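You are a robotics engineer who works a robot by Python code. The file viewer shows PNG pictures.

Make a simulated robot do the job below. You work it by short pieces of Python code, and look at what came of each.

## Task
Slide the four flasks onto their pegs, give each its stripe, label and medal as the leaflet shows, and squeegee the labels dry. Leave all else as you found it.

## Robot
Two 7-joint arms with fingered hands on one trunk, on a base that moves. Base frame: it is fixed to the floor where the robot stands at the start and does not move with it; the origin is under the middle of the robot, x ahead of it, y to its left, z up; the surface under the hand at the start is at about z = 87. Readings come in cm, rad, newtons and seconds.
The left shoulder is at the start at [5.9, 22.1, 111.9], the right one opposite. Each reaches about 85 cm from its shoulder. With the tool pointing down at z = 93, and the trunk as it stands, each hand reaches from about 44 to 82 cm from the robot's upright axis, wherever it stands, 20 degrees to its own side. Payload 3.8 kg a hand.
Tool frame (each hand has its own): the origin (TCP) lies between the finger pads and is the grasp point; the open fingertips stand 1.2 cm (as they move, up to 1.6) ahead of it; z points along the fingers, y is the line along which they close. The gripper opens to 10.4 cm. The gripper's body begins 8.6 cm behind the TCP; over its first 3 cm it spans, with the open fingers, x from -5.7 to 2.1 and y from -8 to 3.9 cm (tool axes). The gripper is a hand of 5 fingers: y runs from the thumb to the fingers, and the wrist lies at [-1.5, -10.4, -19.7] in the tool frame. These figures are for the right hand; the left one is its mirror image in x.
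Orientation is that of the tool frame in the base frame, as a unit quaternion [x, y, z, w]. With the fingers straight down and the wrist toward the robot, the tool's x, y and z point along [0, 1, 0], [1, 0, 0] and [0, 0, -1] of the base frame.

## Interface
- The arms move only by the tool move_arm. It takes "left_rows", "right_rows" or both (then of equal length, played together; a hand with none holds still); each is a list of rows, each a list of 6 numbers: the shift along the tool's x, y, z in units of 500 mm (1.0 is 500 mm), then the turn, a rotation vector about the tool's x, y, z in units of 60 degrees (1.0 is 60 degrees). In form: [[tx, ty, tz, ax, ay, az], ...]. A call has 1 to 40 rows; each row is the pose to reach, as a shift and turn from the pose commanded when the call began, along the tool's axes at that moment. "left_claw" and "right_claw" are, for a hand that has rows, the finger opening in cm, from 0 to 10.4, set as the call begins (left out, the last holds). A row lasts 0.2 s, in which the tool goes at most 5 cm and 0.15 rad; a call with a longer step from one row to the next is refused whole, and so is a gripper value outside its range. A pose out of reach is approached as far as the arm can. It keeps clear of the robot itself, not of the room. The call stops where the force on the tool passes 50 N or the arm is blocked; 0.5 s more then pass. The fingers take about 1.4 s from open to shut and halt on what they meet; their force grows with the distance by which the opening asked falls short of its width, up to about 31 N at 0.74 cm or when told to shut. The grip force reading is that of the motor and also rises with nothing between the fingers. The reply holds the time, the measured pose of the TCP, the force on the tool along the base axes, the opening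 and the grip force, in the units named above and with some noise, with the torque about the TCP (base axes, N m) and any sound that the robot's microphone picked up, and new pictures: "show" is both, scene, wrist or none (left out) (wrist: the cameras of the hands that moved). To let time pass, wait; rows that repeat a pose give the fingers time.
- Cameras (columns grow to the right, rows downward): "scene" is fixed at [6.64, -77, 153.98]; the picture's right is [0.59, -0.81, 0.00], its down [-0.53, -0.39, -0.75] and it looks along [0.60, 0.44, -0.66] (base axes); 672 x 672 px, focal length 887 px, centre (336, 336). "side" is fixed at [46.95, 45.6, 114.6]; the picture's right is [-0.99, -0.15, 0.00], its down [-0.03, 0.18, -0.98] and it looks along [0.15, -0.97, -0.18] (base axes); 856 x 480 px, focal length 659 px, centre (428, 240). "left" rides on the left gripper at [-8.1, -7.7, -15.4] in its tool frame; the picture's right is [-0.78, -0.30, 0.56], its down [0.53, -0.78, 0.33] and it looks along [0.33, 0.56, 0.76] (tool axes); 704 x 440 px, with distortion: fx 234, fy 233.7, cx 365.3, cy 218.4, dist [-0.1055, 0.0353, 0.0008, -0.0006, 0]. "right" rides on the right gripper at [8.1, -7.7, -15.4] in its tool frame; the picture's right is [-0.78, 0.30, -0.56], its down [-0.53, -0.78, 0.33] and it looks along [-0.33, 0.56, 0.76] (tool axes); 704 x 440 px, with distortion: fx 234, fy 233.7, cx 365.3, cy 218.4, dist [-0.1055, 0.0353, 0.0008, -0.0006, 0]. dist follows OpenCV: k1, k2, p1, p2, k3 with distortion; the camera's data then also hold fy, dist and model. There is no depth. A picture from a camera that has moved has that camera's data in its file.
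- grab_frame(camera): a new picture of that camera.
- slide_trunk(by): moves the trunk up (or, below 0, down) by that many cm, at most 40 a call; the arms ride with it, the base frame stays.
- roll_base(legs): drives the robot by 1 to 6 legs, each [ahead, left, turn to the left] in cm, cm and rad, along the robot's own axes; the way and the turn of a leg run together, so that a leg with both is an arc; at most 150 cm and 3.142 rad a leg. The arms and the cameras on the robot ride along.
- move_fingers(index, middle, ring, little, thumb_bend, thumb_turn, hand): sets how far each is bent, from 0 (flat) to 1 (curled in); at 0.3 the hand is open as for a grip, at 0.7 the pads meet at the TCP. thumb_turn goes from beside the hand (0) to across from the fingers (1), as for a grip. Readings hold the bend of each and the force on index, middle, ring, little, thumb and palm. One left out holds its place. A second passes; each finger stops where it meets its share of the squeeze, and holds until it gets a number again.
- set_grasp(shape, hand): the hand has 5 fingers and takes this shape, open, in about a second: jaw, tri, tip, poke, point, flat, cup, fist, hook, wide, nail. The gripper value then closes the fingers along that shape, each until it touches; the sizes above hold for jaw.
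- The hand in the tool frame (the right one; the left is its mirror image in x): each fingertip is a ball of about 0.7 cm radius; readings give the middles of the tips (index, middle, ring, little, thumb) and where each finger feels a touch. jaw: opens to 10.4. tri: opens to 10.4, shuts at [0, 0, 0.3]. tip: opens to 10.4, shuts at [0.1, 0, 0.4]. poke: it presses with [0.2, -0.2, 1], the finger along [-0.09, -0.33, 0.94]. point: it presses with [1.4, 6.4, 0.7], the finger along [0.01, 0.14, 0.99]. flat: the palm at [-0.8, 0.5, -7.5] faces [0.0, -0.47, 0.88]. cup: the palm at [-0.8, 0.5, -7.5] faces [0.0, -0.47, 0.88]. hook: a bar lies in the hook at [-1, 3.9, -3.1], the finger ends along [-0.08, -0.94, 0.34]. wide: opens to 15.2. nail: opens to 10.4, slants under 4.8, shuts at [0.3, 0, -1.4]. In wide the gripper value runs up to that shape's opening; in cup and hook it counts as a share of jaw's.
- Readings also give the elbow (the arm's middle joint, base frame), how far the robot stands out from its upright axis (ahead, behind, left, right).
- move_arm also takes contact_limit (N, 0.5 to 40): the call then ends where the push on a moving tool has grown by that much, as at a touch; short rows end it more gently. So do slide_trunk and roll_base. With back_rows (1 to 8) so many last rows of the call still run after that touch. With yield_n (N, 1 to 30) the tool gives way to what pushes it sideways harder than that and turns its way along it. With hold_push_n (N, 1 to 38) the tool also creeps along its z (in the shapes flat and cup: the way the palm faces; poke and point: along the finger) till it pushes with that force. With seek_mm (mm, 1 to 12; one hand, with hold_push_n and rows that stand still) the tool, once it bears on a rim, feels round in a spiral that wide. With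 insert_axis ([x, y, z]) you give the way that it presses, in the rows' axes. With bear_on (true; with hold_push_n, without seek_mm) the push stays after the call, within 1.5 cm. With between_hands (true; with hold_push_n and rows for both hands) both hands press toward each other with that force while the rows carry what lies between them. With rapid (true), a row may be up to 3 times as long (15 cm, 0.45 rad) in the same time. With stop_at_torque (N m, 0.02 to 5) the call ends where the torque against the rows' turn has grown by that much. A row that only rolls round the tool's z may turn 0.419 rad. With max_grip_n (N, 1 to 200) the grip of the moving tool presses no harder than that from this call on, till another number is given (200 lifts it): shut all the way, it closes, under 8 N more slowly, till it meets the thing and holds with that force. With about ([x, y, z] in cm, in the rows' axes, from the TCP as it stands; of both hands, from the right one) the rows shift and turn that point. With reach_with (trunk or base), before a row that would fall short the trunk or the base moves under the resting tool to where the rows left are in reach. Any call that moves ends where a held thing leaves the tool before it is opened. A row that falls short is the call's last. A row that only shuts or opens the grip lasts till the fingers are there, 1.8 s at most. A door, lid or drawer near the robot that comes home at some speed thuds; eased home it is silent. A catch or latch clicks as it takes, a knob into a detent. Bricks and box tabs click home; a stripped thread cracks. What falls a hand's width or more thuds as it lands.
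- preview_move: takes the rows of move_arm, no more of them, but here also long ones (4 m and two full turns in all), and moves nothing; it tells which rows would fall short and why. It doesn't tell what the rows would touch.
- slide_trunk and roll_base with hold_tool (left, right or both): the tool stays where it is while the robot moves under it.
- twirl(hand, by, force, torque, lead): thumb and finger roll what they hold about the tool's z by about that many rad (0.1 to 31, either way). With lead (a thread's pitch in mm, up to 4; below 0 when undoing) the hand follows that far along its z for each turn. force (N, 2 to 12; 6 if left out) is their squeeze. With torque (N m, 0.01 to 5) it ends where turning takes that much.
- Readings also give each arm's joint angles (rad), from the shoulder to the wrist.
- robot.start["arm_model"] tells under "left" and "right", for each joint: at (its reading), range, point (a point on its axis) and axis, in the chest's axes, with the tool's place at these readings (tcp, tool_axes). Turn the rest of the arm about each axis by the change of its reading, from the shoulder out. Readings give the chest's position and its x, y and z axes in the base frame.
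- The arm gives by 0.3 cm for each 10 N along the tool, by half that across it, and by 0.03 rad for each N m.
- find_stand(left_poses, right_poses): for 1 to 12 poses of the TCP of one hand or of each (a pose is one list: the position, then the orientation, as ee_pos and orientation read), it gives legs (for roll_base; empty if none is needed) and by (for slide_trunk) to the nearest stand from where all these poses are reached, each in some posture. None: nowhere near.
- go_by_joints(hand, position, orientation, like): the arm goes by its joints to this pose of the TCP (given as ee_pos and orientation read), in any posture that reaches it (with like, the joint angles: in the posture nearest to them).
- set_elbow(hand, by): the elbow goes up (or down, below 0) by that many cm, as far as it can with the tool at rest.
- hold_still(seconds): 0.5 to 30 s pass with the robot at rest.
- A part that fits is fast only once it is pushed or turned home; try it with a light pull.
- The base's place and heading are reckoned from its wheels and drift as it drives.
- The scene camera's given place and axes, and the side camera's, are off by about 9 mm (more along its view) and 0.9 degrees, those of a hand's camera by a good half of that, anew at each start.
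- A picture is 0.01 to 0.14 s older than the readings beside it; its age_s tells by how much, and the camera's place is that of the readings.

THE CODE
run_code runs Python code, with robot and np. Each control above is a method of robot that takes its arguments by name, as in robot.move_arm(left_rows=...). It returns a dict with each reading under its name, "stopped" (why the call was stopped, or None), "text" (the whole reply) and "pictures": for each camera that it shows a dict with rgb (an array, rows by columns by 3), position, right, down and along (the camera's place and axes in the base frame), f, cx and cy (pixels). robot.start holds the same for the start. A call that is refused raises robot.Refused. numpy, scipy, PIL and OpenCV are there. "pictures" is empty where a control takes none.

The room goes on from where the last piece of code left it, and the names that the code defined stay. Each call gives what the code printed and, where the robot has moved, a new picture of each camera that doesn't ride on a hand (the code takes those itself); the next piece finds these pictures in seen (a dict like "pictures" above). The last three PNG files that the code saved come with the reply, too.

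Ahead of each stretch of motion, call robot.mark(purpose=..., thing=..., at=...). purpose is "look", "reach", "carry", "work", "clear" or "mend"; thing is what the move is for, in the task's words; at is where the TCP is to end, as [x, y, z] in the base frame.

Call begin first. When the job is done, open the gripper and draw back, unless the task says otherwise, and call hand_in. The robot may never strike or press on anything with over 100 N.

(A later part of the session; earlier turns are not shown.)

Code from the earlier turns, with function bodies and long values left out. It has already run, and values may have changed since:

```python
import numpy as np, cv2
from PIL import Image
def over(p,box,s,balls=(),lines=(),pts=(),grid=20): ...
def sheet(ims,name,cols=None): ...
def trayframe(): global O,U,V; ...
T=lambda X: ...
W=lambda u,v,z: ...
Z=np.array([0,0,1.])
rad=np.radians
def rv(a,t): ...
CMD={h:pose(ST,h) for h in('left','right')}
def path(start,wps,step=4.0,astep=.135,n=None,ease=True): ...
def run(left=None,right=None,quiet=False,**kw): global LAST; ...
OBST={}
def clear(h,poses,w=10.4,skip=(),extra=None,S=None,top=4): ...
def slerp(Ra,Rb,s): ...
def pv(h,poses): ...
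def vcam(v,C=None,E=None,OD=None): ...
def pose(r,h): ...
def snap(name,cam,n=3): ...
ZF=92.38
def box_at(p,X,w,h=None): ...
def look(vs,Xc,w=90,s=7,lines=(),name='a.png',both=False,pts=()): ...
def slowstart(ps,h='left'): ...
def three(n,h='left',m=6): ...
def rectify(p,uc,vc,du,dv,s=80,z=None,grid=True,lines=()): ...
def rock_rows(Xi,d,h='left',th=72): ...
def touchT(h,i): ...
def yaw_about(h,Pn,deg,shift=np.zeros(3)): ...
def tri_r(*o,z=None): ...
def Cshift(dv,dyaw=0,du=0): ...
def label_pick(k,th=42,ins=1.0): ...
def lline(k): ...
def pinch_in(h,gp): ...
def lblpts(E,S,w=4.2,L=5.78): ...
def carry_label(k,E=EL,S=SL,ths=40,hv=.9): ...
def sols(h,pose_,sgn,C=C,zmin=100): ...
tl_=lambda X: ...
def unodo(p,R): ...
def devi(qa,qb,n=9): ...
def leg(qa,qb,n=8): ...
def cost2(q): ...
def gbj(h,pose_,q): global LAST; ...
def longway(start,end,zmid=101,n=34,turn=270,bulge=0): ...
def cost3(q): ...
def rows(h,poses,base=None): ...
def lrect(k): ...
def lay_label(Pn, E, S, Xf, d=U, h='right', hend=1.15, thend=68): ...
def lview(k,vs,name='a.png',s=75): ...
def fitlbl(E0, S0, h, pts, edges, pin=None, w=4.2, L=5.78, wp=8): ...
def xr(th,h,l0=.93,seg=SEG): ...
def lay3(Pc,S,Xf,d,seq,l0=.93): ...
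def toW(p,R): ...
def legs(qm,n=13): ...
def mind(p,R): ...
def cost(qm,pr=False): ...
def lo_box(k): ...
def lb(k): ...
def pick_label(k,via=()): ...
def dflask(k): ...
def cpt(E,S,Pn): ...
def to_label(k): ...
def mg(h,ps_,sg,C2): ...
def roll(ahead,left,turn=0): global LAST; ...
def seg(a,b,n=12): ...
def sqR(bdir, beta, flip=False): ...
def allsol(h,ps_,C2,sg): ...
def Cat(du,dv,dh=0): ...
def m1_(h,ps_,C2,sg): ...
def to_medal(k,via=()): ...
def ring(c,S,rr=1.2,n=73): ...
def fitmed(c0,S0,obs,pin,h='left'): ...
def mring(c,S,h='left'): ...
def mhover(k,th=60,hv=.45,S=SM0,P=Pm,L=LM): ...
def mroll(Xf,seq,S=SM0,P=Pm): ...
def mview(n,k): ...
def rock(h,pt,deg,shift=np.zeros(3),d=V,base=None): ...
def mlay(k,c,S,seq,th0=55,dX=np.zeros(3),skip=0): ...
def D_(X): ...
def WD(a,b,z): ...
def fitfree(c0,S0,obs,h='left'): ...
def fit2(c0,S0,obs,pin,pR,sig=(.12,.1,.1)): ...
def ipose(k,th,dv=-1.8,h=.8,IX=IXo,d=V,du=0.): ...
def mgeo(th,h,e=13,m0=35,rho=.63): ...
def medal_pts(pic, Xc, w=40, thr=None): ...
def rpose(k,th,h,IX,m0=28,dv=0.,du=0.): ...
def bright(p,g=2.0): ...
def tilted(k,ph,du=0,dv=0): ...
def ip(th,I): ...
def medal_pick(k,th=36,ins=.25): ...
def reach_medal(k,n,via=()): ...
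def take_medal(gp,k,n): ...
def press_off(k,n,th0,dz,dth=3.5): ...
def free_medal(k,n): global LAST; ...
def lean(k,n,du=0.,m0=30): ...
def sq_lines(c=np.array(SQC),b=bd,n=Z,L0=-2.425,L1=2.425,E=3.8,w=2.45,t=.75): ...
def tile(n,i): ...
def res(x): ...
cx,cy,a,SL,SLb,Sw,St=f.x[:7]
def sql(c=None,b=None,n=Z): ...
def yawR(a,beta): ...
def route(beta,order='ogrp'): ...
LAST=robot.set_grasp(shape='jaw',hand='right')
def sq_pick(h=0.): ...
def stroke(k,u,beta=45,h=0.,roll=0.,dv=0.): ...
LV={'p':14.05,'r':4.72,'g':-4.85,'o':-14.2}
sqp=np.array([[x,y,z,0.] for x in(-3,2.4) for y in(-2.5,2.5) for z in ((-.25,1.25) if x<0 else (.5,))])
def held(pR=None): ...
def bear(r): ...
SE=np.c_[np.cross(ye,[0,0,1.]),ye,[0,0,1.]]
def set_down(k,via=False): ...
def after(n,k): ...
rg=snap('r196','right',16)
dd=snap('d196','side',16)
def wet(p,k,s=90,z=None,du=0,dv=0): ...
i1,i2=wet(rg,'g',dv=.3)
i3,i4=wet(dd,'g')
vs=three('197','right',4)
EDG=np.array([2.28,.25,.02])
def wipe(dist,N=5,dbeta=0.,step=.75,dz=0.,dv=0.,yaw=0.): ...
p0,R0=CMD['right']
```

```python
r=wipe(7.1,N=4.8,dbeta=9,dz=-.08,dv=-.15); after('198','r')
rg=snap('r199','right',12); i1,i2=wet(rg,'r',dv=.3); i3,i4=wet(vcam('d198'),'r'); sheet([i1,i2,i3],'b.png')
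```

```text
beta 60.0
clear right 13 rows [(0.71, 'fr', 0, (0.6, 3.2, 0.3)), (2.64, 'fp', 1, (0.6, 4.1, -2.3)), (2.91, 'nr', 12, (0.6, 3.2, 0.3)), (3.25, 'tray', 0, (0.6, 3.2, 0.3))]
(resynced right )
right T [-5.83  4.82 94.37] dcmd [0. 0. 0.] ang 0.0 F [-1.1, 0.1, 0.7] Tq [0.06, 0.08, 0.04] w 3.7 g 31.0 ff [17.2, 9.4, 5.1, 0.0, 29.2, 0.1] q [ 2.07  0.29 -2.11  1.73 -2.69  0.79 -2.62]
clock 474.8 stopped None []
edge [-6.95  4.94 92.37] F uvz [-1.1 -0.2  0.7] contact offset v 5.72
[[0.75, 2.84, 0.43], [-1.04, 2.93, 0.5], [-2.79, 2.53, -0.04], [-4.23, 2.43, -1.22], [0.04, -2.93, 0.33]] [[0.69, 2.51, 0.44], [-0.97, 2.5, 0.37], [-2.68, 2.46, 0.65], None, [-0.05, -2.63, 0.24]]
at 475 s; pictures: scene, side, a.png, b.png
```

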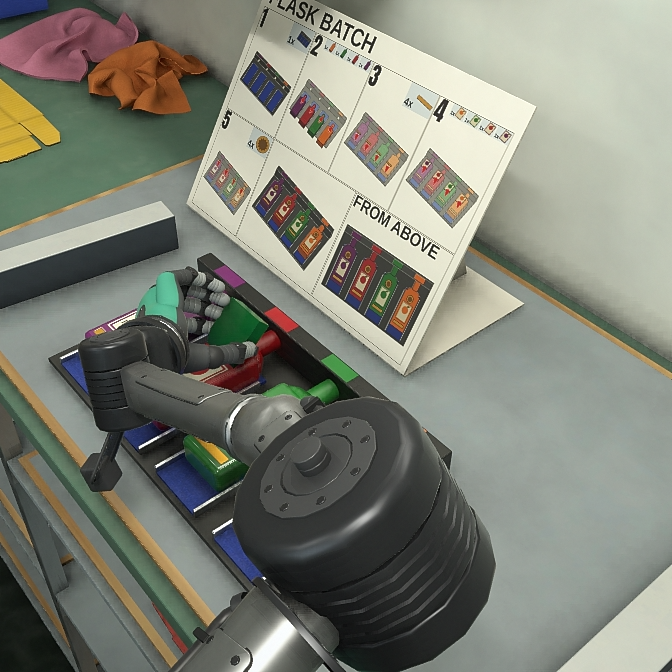

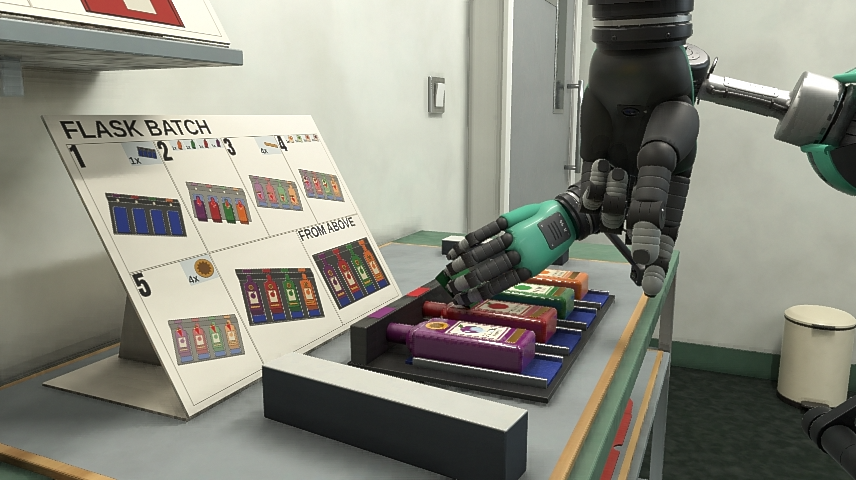

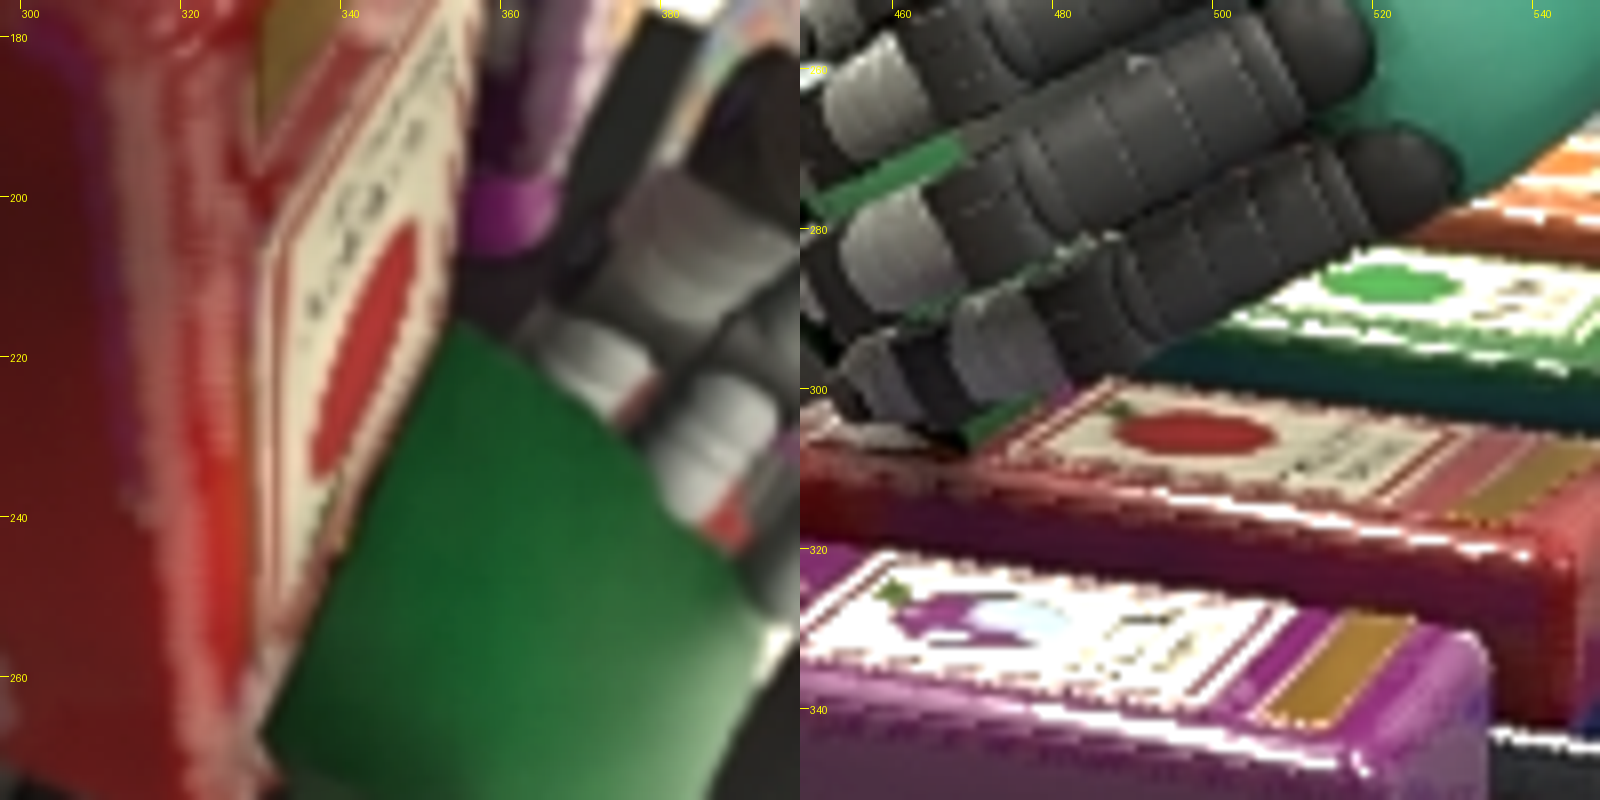

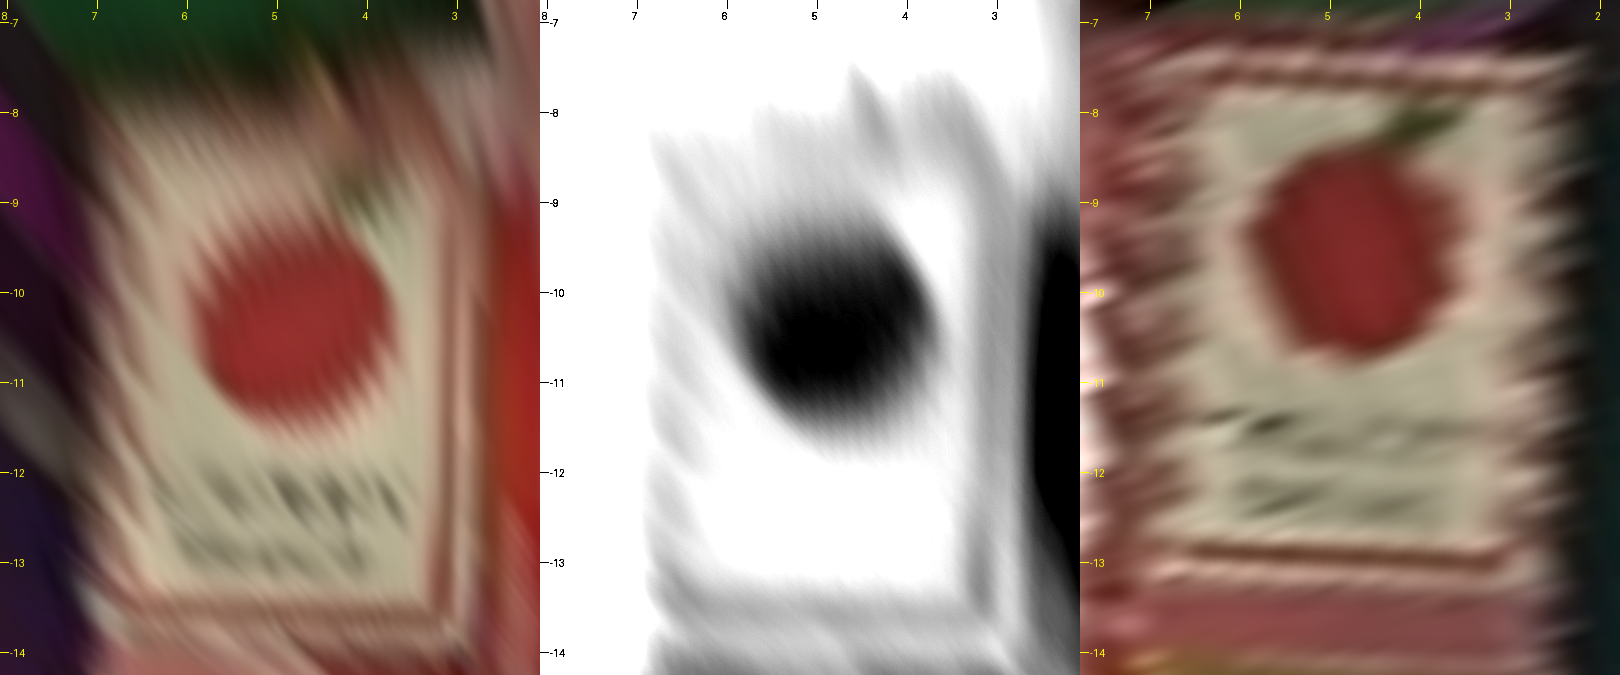

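```python
def set_down(k,beta=60,u=-13.9):
    p0,R0=CMD['right']; s=lambda h:stroke(k,u,beta=beta,h=h,roll=-.3)
    ps=[(p0+.15*U+.6*Z,R0)]; ps+=path(ps[-1],[((p0+s(1.0)[0])/2+1.5*Z,slerp(R0,s(0)[1],.5)),s(1.0)],step=3.4,ease=False)+[s(.4),s(.1),s(0)]
    t=pv('right',ps); assert 'every row' in t,t
    clear('right',ps,w=5,skip=('squeegee',))
    robot.mark(purpose='carry',thing='squeegee',at=list(np.round(ps[-1][0],1)))
    r=run(right=ps); bear(r); return r
LV['p']=14.1
set_down('p')
vs=three('200','right',4)
cv=look([bright(x,1.4) for x in vs[:2]],W(-13,14.1,93),w=75,s=8,lines=held(),both=True)
```

```text
clear right 8 rows [(0.55, 'fp', 7, (0.6, 3.2, 0.3)), (1.13, 'fr', 0, (0.6, 3.2, 0.3)), (3.03, 'nr', 0, (0.6, 3.2, 0.3)), (3.15, 'tray', 7, (0.6, 3.2, 0.3))]
right T [-12.67  14.21  94.44] dcmd [ 0.03 -0.07  0.07] ang 0.21 F [-0.3, 0.2, 0.9] Tq [0.06, 0.02, 0.02] w 3.72 g 30.9 ff [17.7, 9.4, 5.2, 0.0, 28.6, 0.0] q [ 2.04 -0.02 -2.04  1.55 -2.56  0.91 -2.62]
clock 476.9 stopped None []
edge [-13.8   14.31  92.45] F uvz [-0.3  0.1  0.9] contact offset v 5.51
at 477 s; pictures: scene, side, a.png
```

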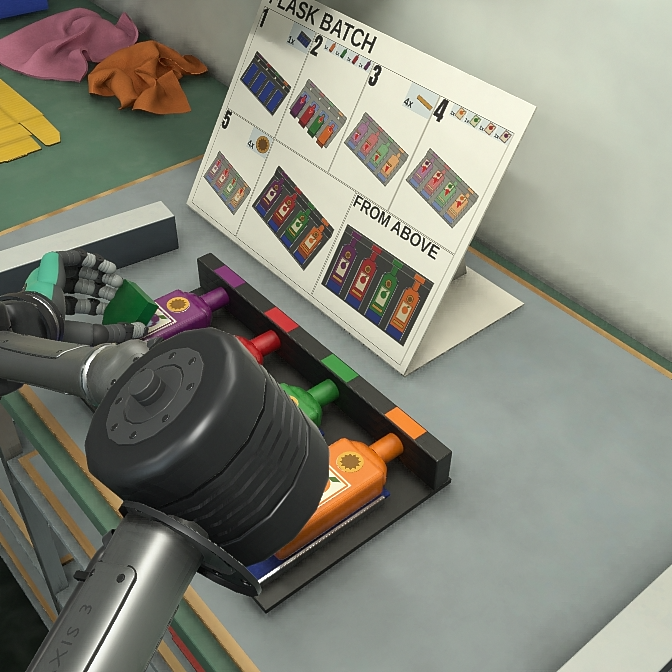

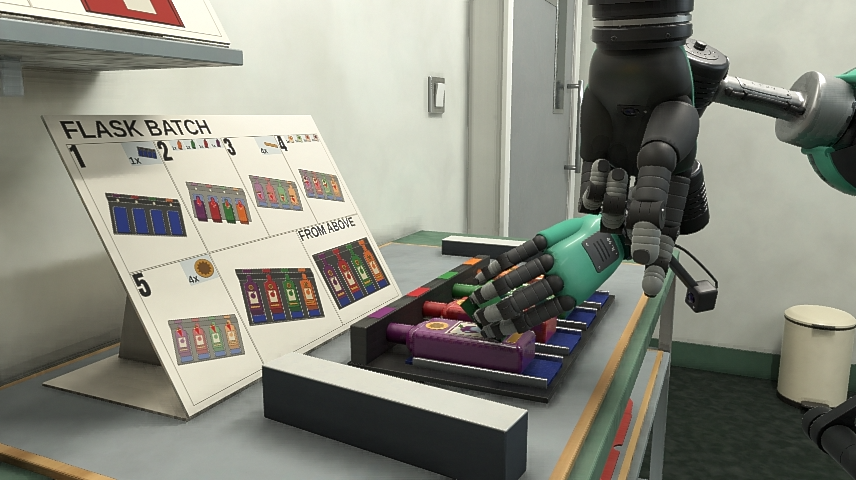

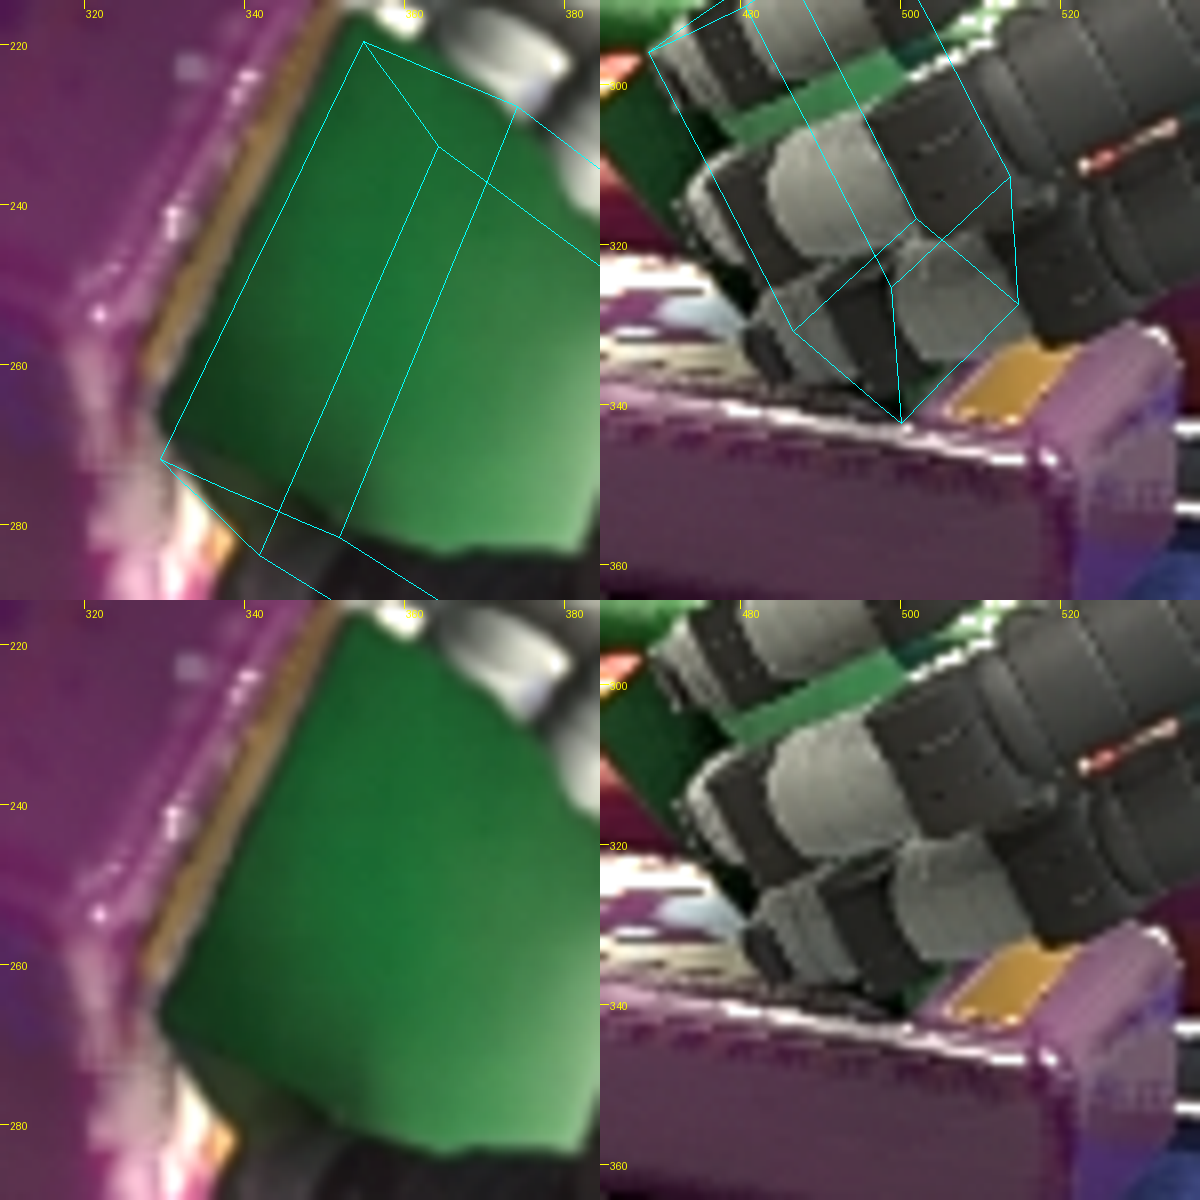

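```python
r=wipe(7.1,N=4.8,dz=-.03); after('201','p')
rg=snap('r202','right',12); i1,i2=wet(rg,'p',dv=.3); i3,i4=wet(vcam('d201'),'p'); sheet([i1,i2,i3],'b.png')
```

```text
beta 60.0
clear right 13 rows [(0.52, 'fp', 0, (0.6, 3.2, 0.3)), (2.65, 'np', 12, (0.6, 3.2, 0.3)), (3.12, 'tray', 0, (0.6, 3.2, 0.3)), (3.3, 'fr', 12, (0.0, -3.2, 0.2))]
(resynced right )
right T [-5.67 14.43 94.18] dcmd [0. 0. 0.] ang 0.0 F [-1.7, 0.4, 3.4] Tq [0.11, 0.06, 0.07] w 3.72 g 31.3 ff [18.6, 10.5, 3.6, 0.1, 30.0, 0.0] q [ 2.   -0.01 -2.08  1.34 -2.52  0.72 -2.72]
clock 480.0 stopped None []
edge [-6.81 14.52 92.19] F uvz [-1.7 -0.1  3.4] contact offset v 2.6
[[0.75, 2.84, 0.43], [-1.04, 2.92, 0.43], [-2.8, 2.38, 0.06], [-4.23, 2.43, -1.22], [0.03, -2.99, 0.25]] [[0.72, 2.5, 0.43], [-0.96, 2.41, 0.43], [-2.62, 2.35, 0.84], None, [0.03, -2.51, 0.34]]
at 480 s; pictures: scene, side, a.png, b.png
```

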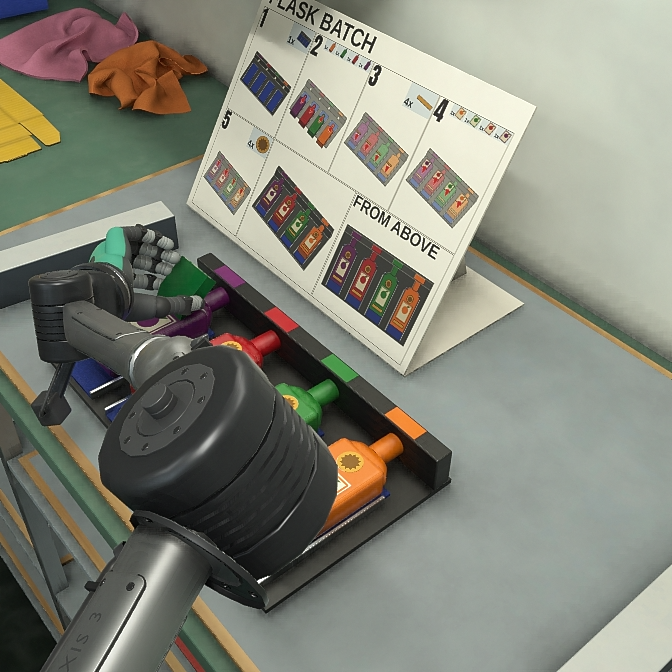

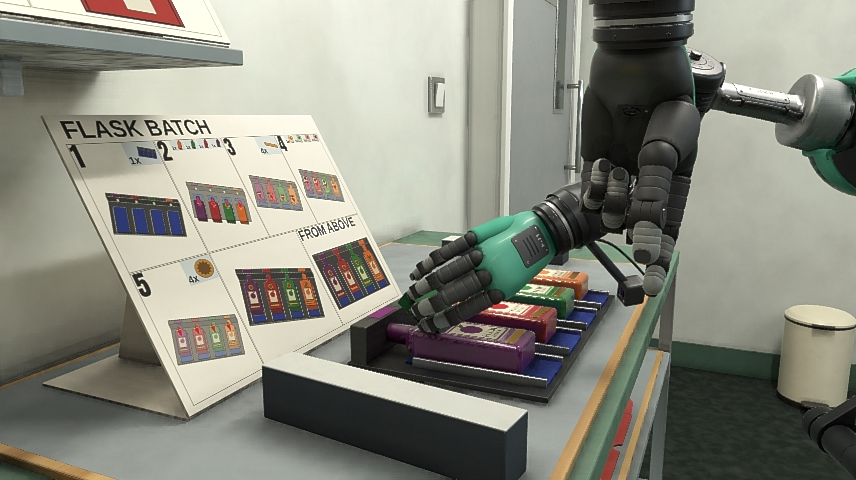

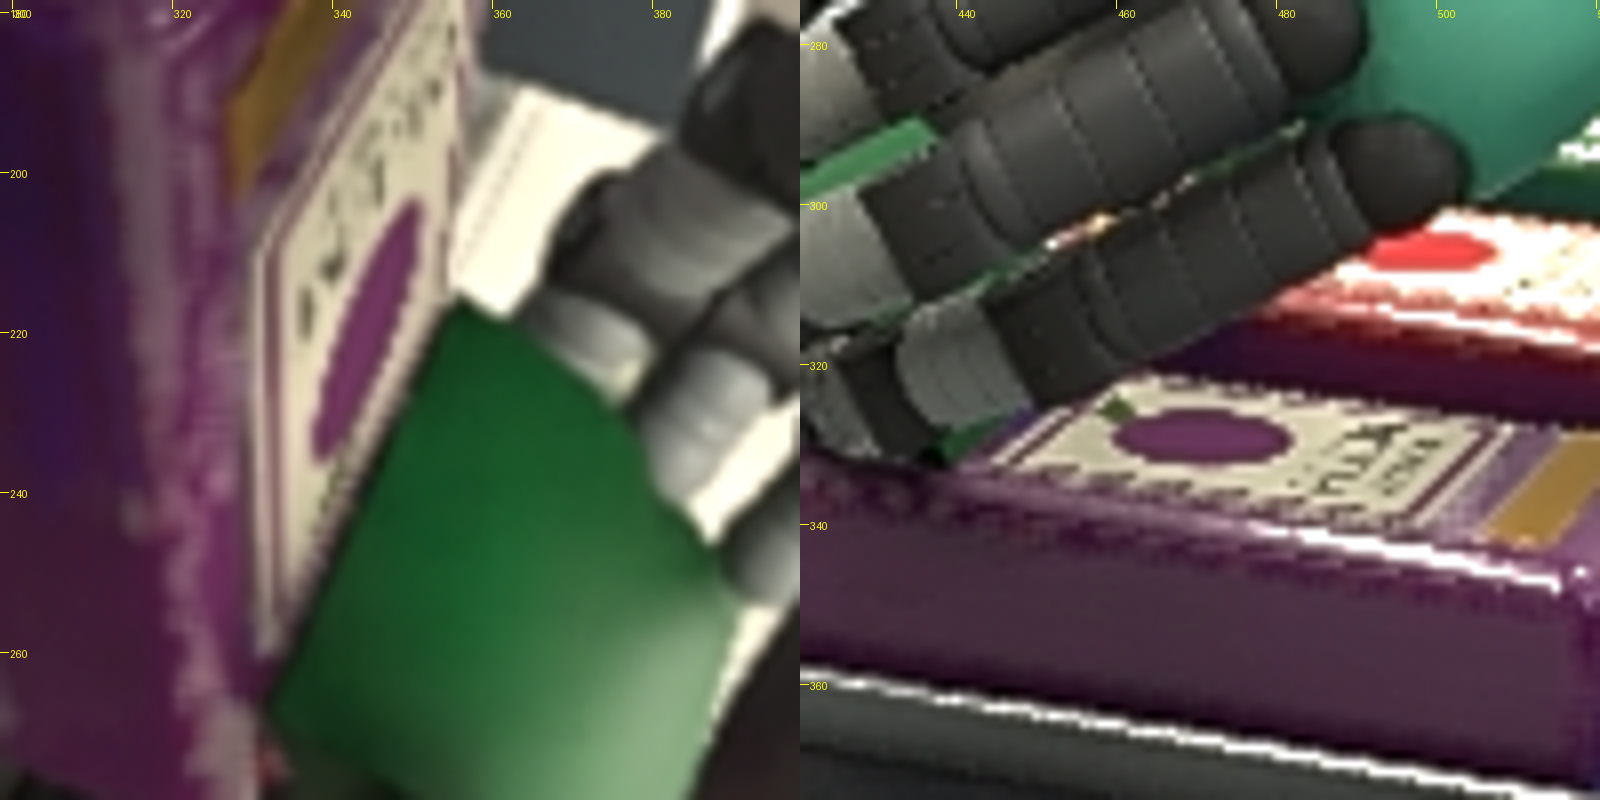

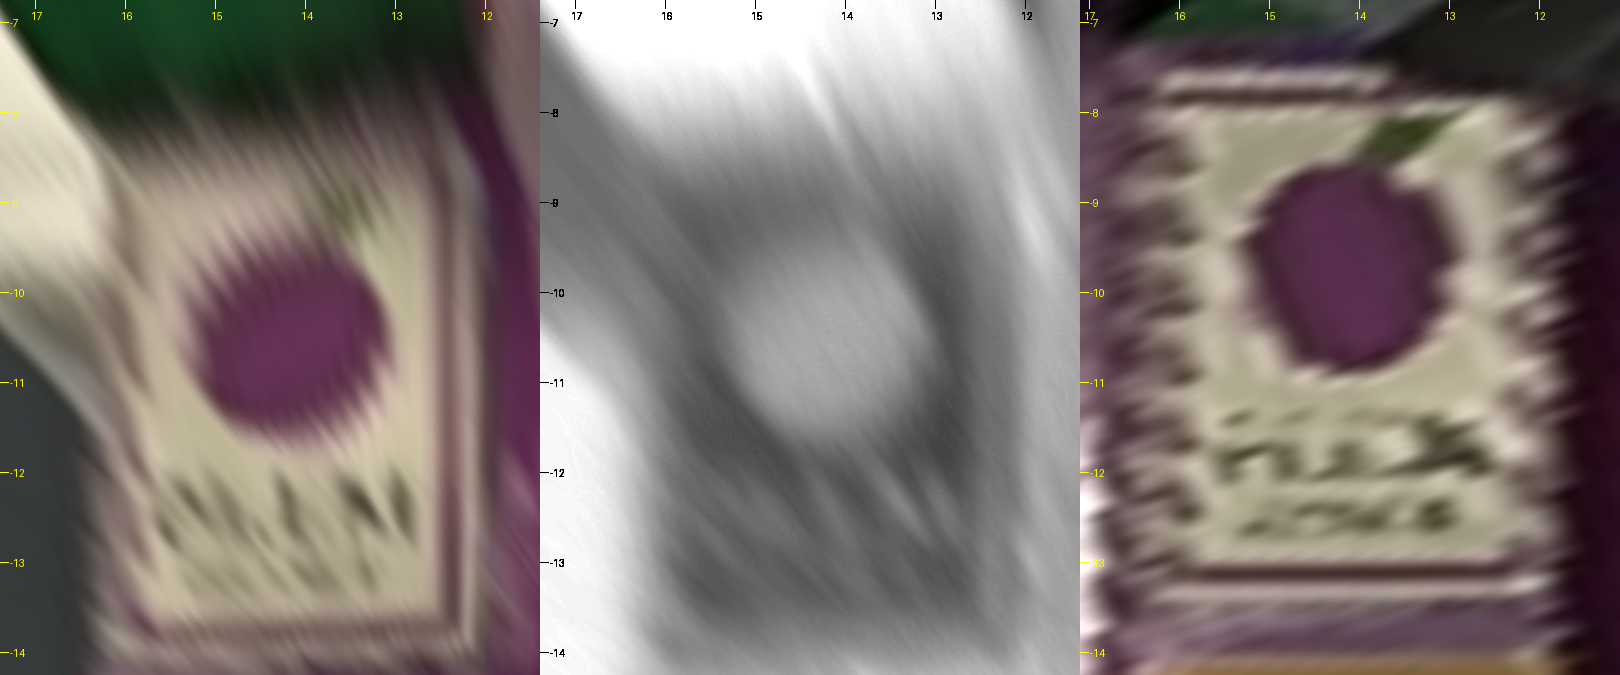

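```python
a,b,c=three(300,'right',5)
Image.fromarray(a['rgb']).resize((1408,880),Image.LANCZOS).save('a.png')
Image.fromarray(b['rgb']).resize((1712,960),Image.LANCZOS).save('b.png')
Image.fromarray(c['rgb']).resize((1344,1344),Image.LANCZOS).save('c.png')
print(SL,SLb,Sw,St); print(sqp); print({k:(T(v[0]).round(1),v[2]) for k,v in OBST.items()})
```

```text
2.721174018045861 1.571606037818493 2.480930901883425 0.729542944048876
[[-3.   -2.5  -0.25  0.  ]
 [-3.   -2.5   1.25  0.  ]
 [-3.    2.5  -0.25  0.  ]
 [-3.    2.5   1.25  0.  ]
 [ 2.4  -2.5   0.5   0.  ]
 [ 2.4   2.5   0.5   0.  ]]
{'table': (array([10.1, 30.1, 86. ]), array([35.3, 92. ,  2. ])), 'wall': (array([ 0.9,  0.1, 90.5]), array([ 0.75, 19.45,  2.54])), 'tray': (array([-8.9,  0.1, 88.8]), array([10.4 , 19.45,  0.87])), 'disp': (array([-8.8, 31.8, 90.4]), array([11.7 ,  1.9 ,  2.45])), 'lstand': (array([  4.6, -41. ,  89.4]), array([11.7 ,  2.45,  1.5 ])), 'squeegee': (array([  1.3, -29.2,  88.8]), array([2.45, 2.45, 0.75])), 'leaflet': (array([ 16. ,  14.7, 101.5]), array([14.93, 21.  ,  0.3 ])), 'fr': (array([-9.8,  4.7, 90.7]), array([2.8 , 1.62, 6.2 ])), 'nr': (array([-2. ,  4.7, 90.7]), array([1.1, 1.1, 1.8])), 'fp': (array([-9.8, 14.2, 90.7]), array([2.8 , 1.62, 6.2 ])), 'np': (array([-2. , 14.2, 90.7]), array([1.1, 1.1, 1.8])), 'fg': (array([-9.8, -4.7, 90.7]), array([2.8 , 1.62, 6.2 ])), 'ng': (array([-2. , -4.7, 90.7]), array([1.1, 1.1, 1.8])), 'fo': (array([ -9.8, -14.2,  90.7]), array([2.8 , 1.62, 6.2 ])), 'no': (array([ -2. , -14.2,  90.7]), array([1.1, 1.1, 1.8]))}
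at 480 s; pictures: a.png, b.png, c.png
```

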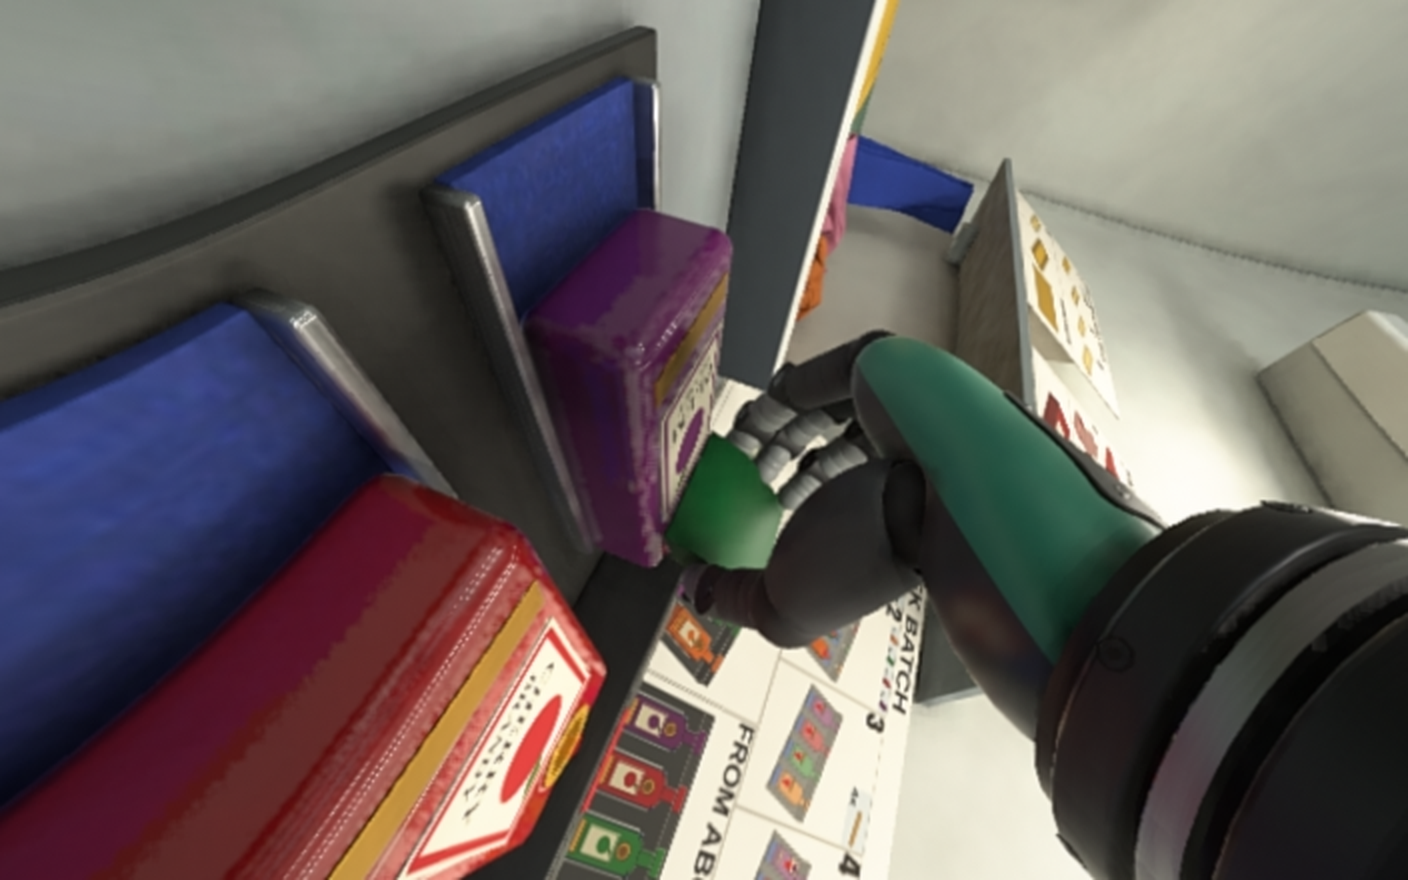

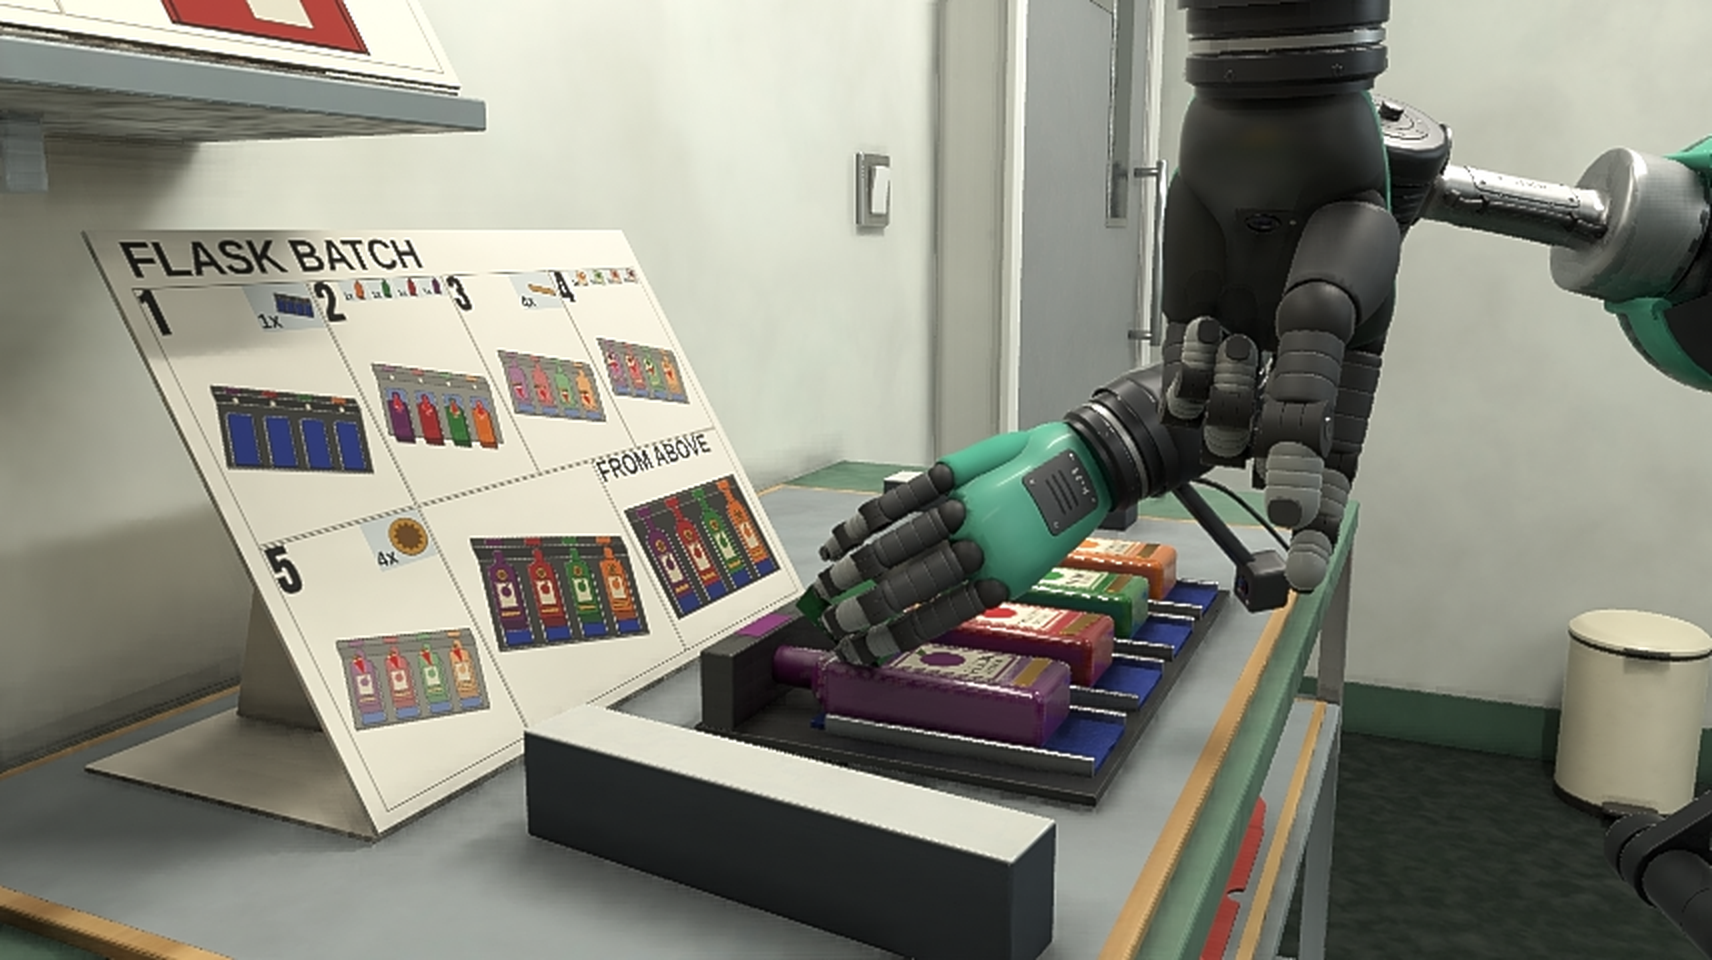

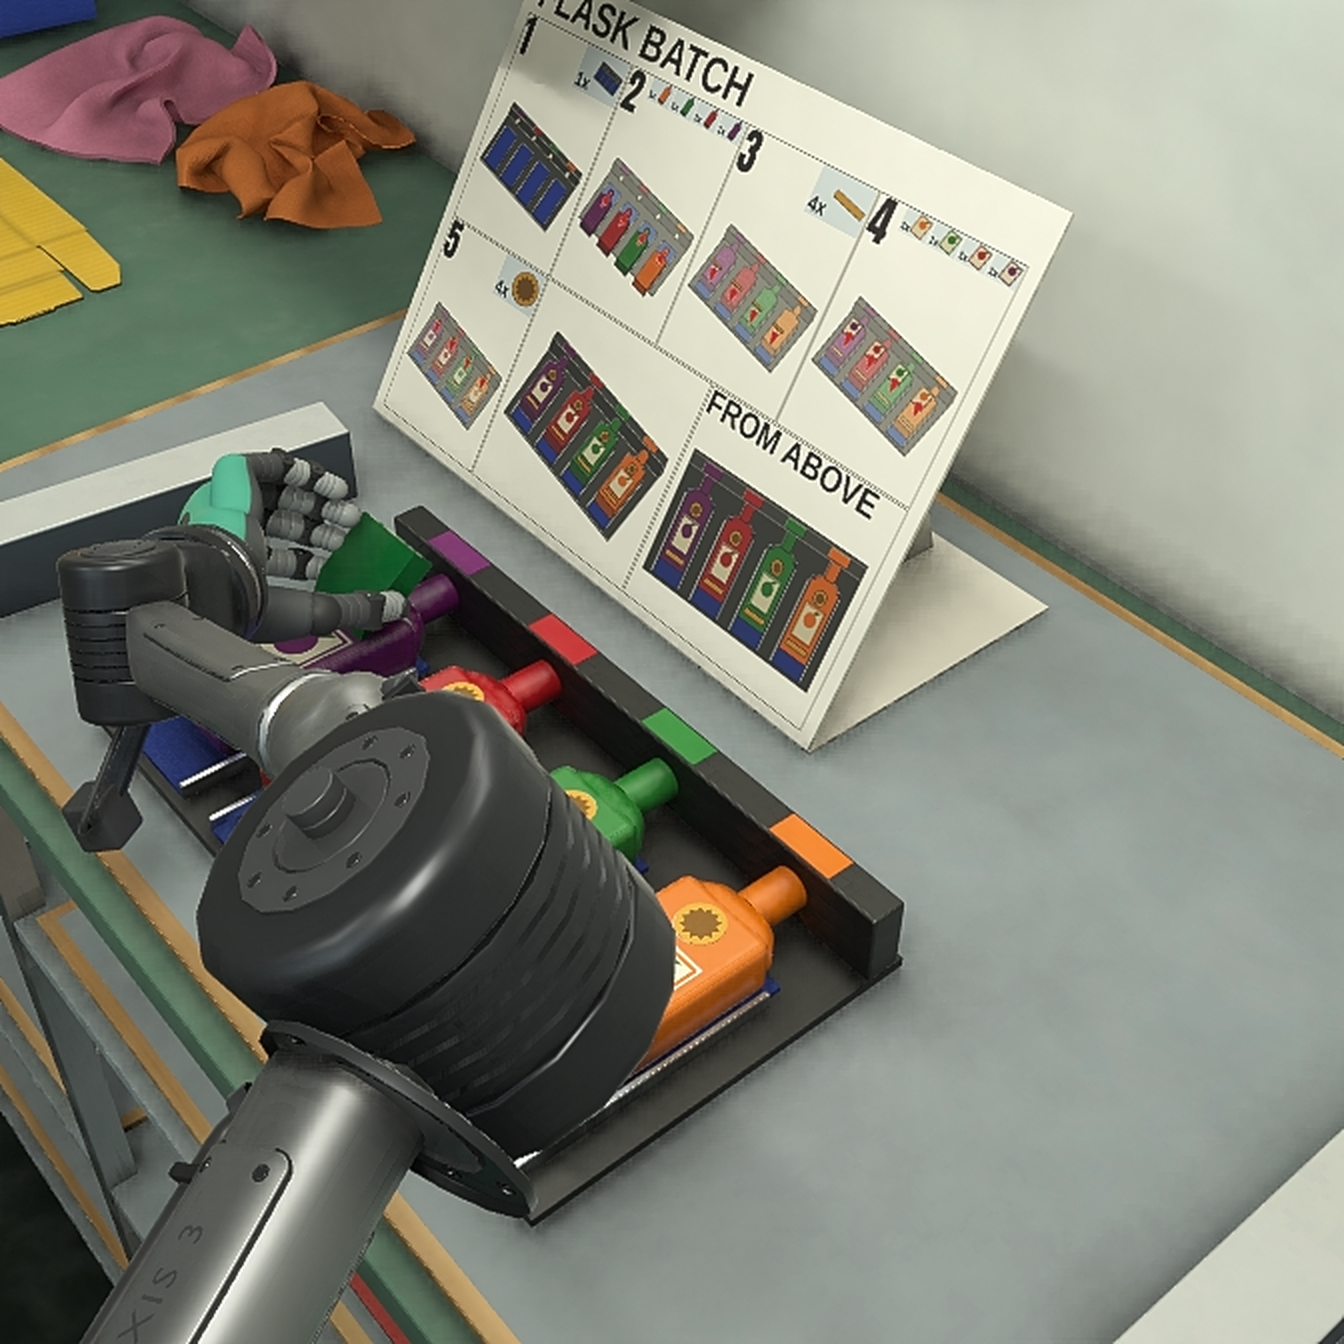

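```python
p,R=pose(LAST,'right')
def heldm(th,E,pR=None,yaw=-3.5):
    p,R=pR or pose(LAST,'right'); S=rv(np.array([0,1.,0]),rad(th))[0]@rv(np.array([0,0,1.]),rad(-yaw))[0]; Rs=R@S
    return sq_lines(p+R@np.array(E)-SL*Rs[:,0],Rs[:,0],-Rs[:,2],-SL,SL-SLb,SL,Sw,St)
ims=[]
for th in (20,28,36):
    L=heldm(th,(2.28,.25,-.1))
    ims.append([over(v,box_at(v,p,w),s,lines=L) for v,w,s in((a,120,5),(b,100,6),(c,100,6))])
sheet([x for r in ims for x in r],'a.png',3)
```

```text
at 480 s; pictures: a.png
```

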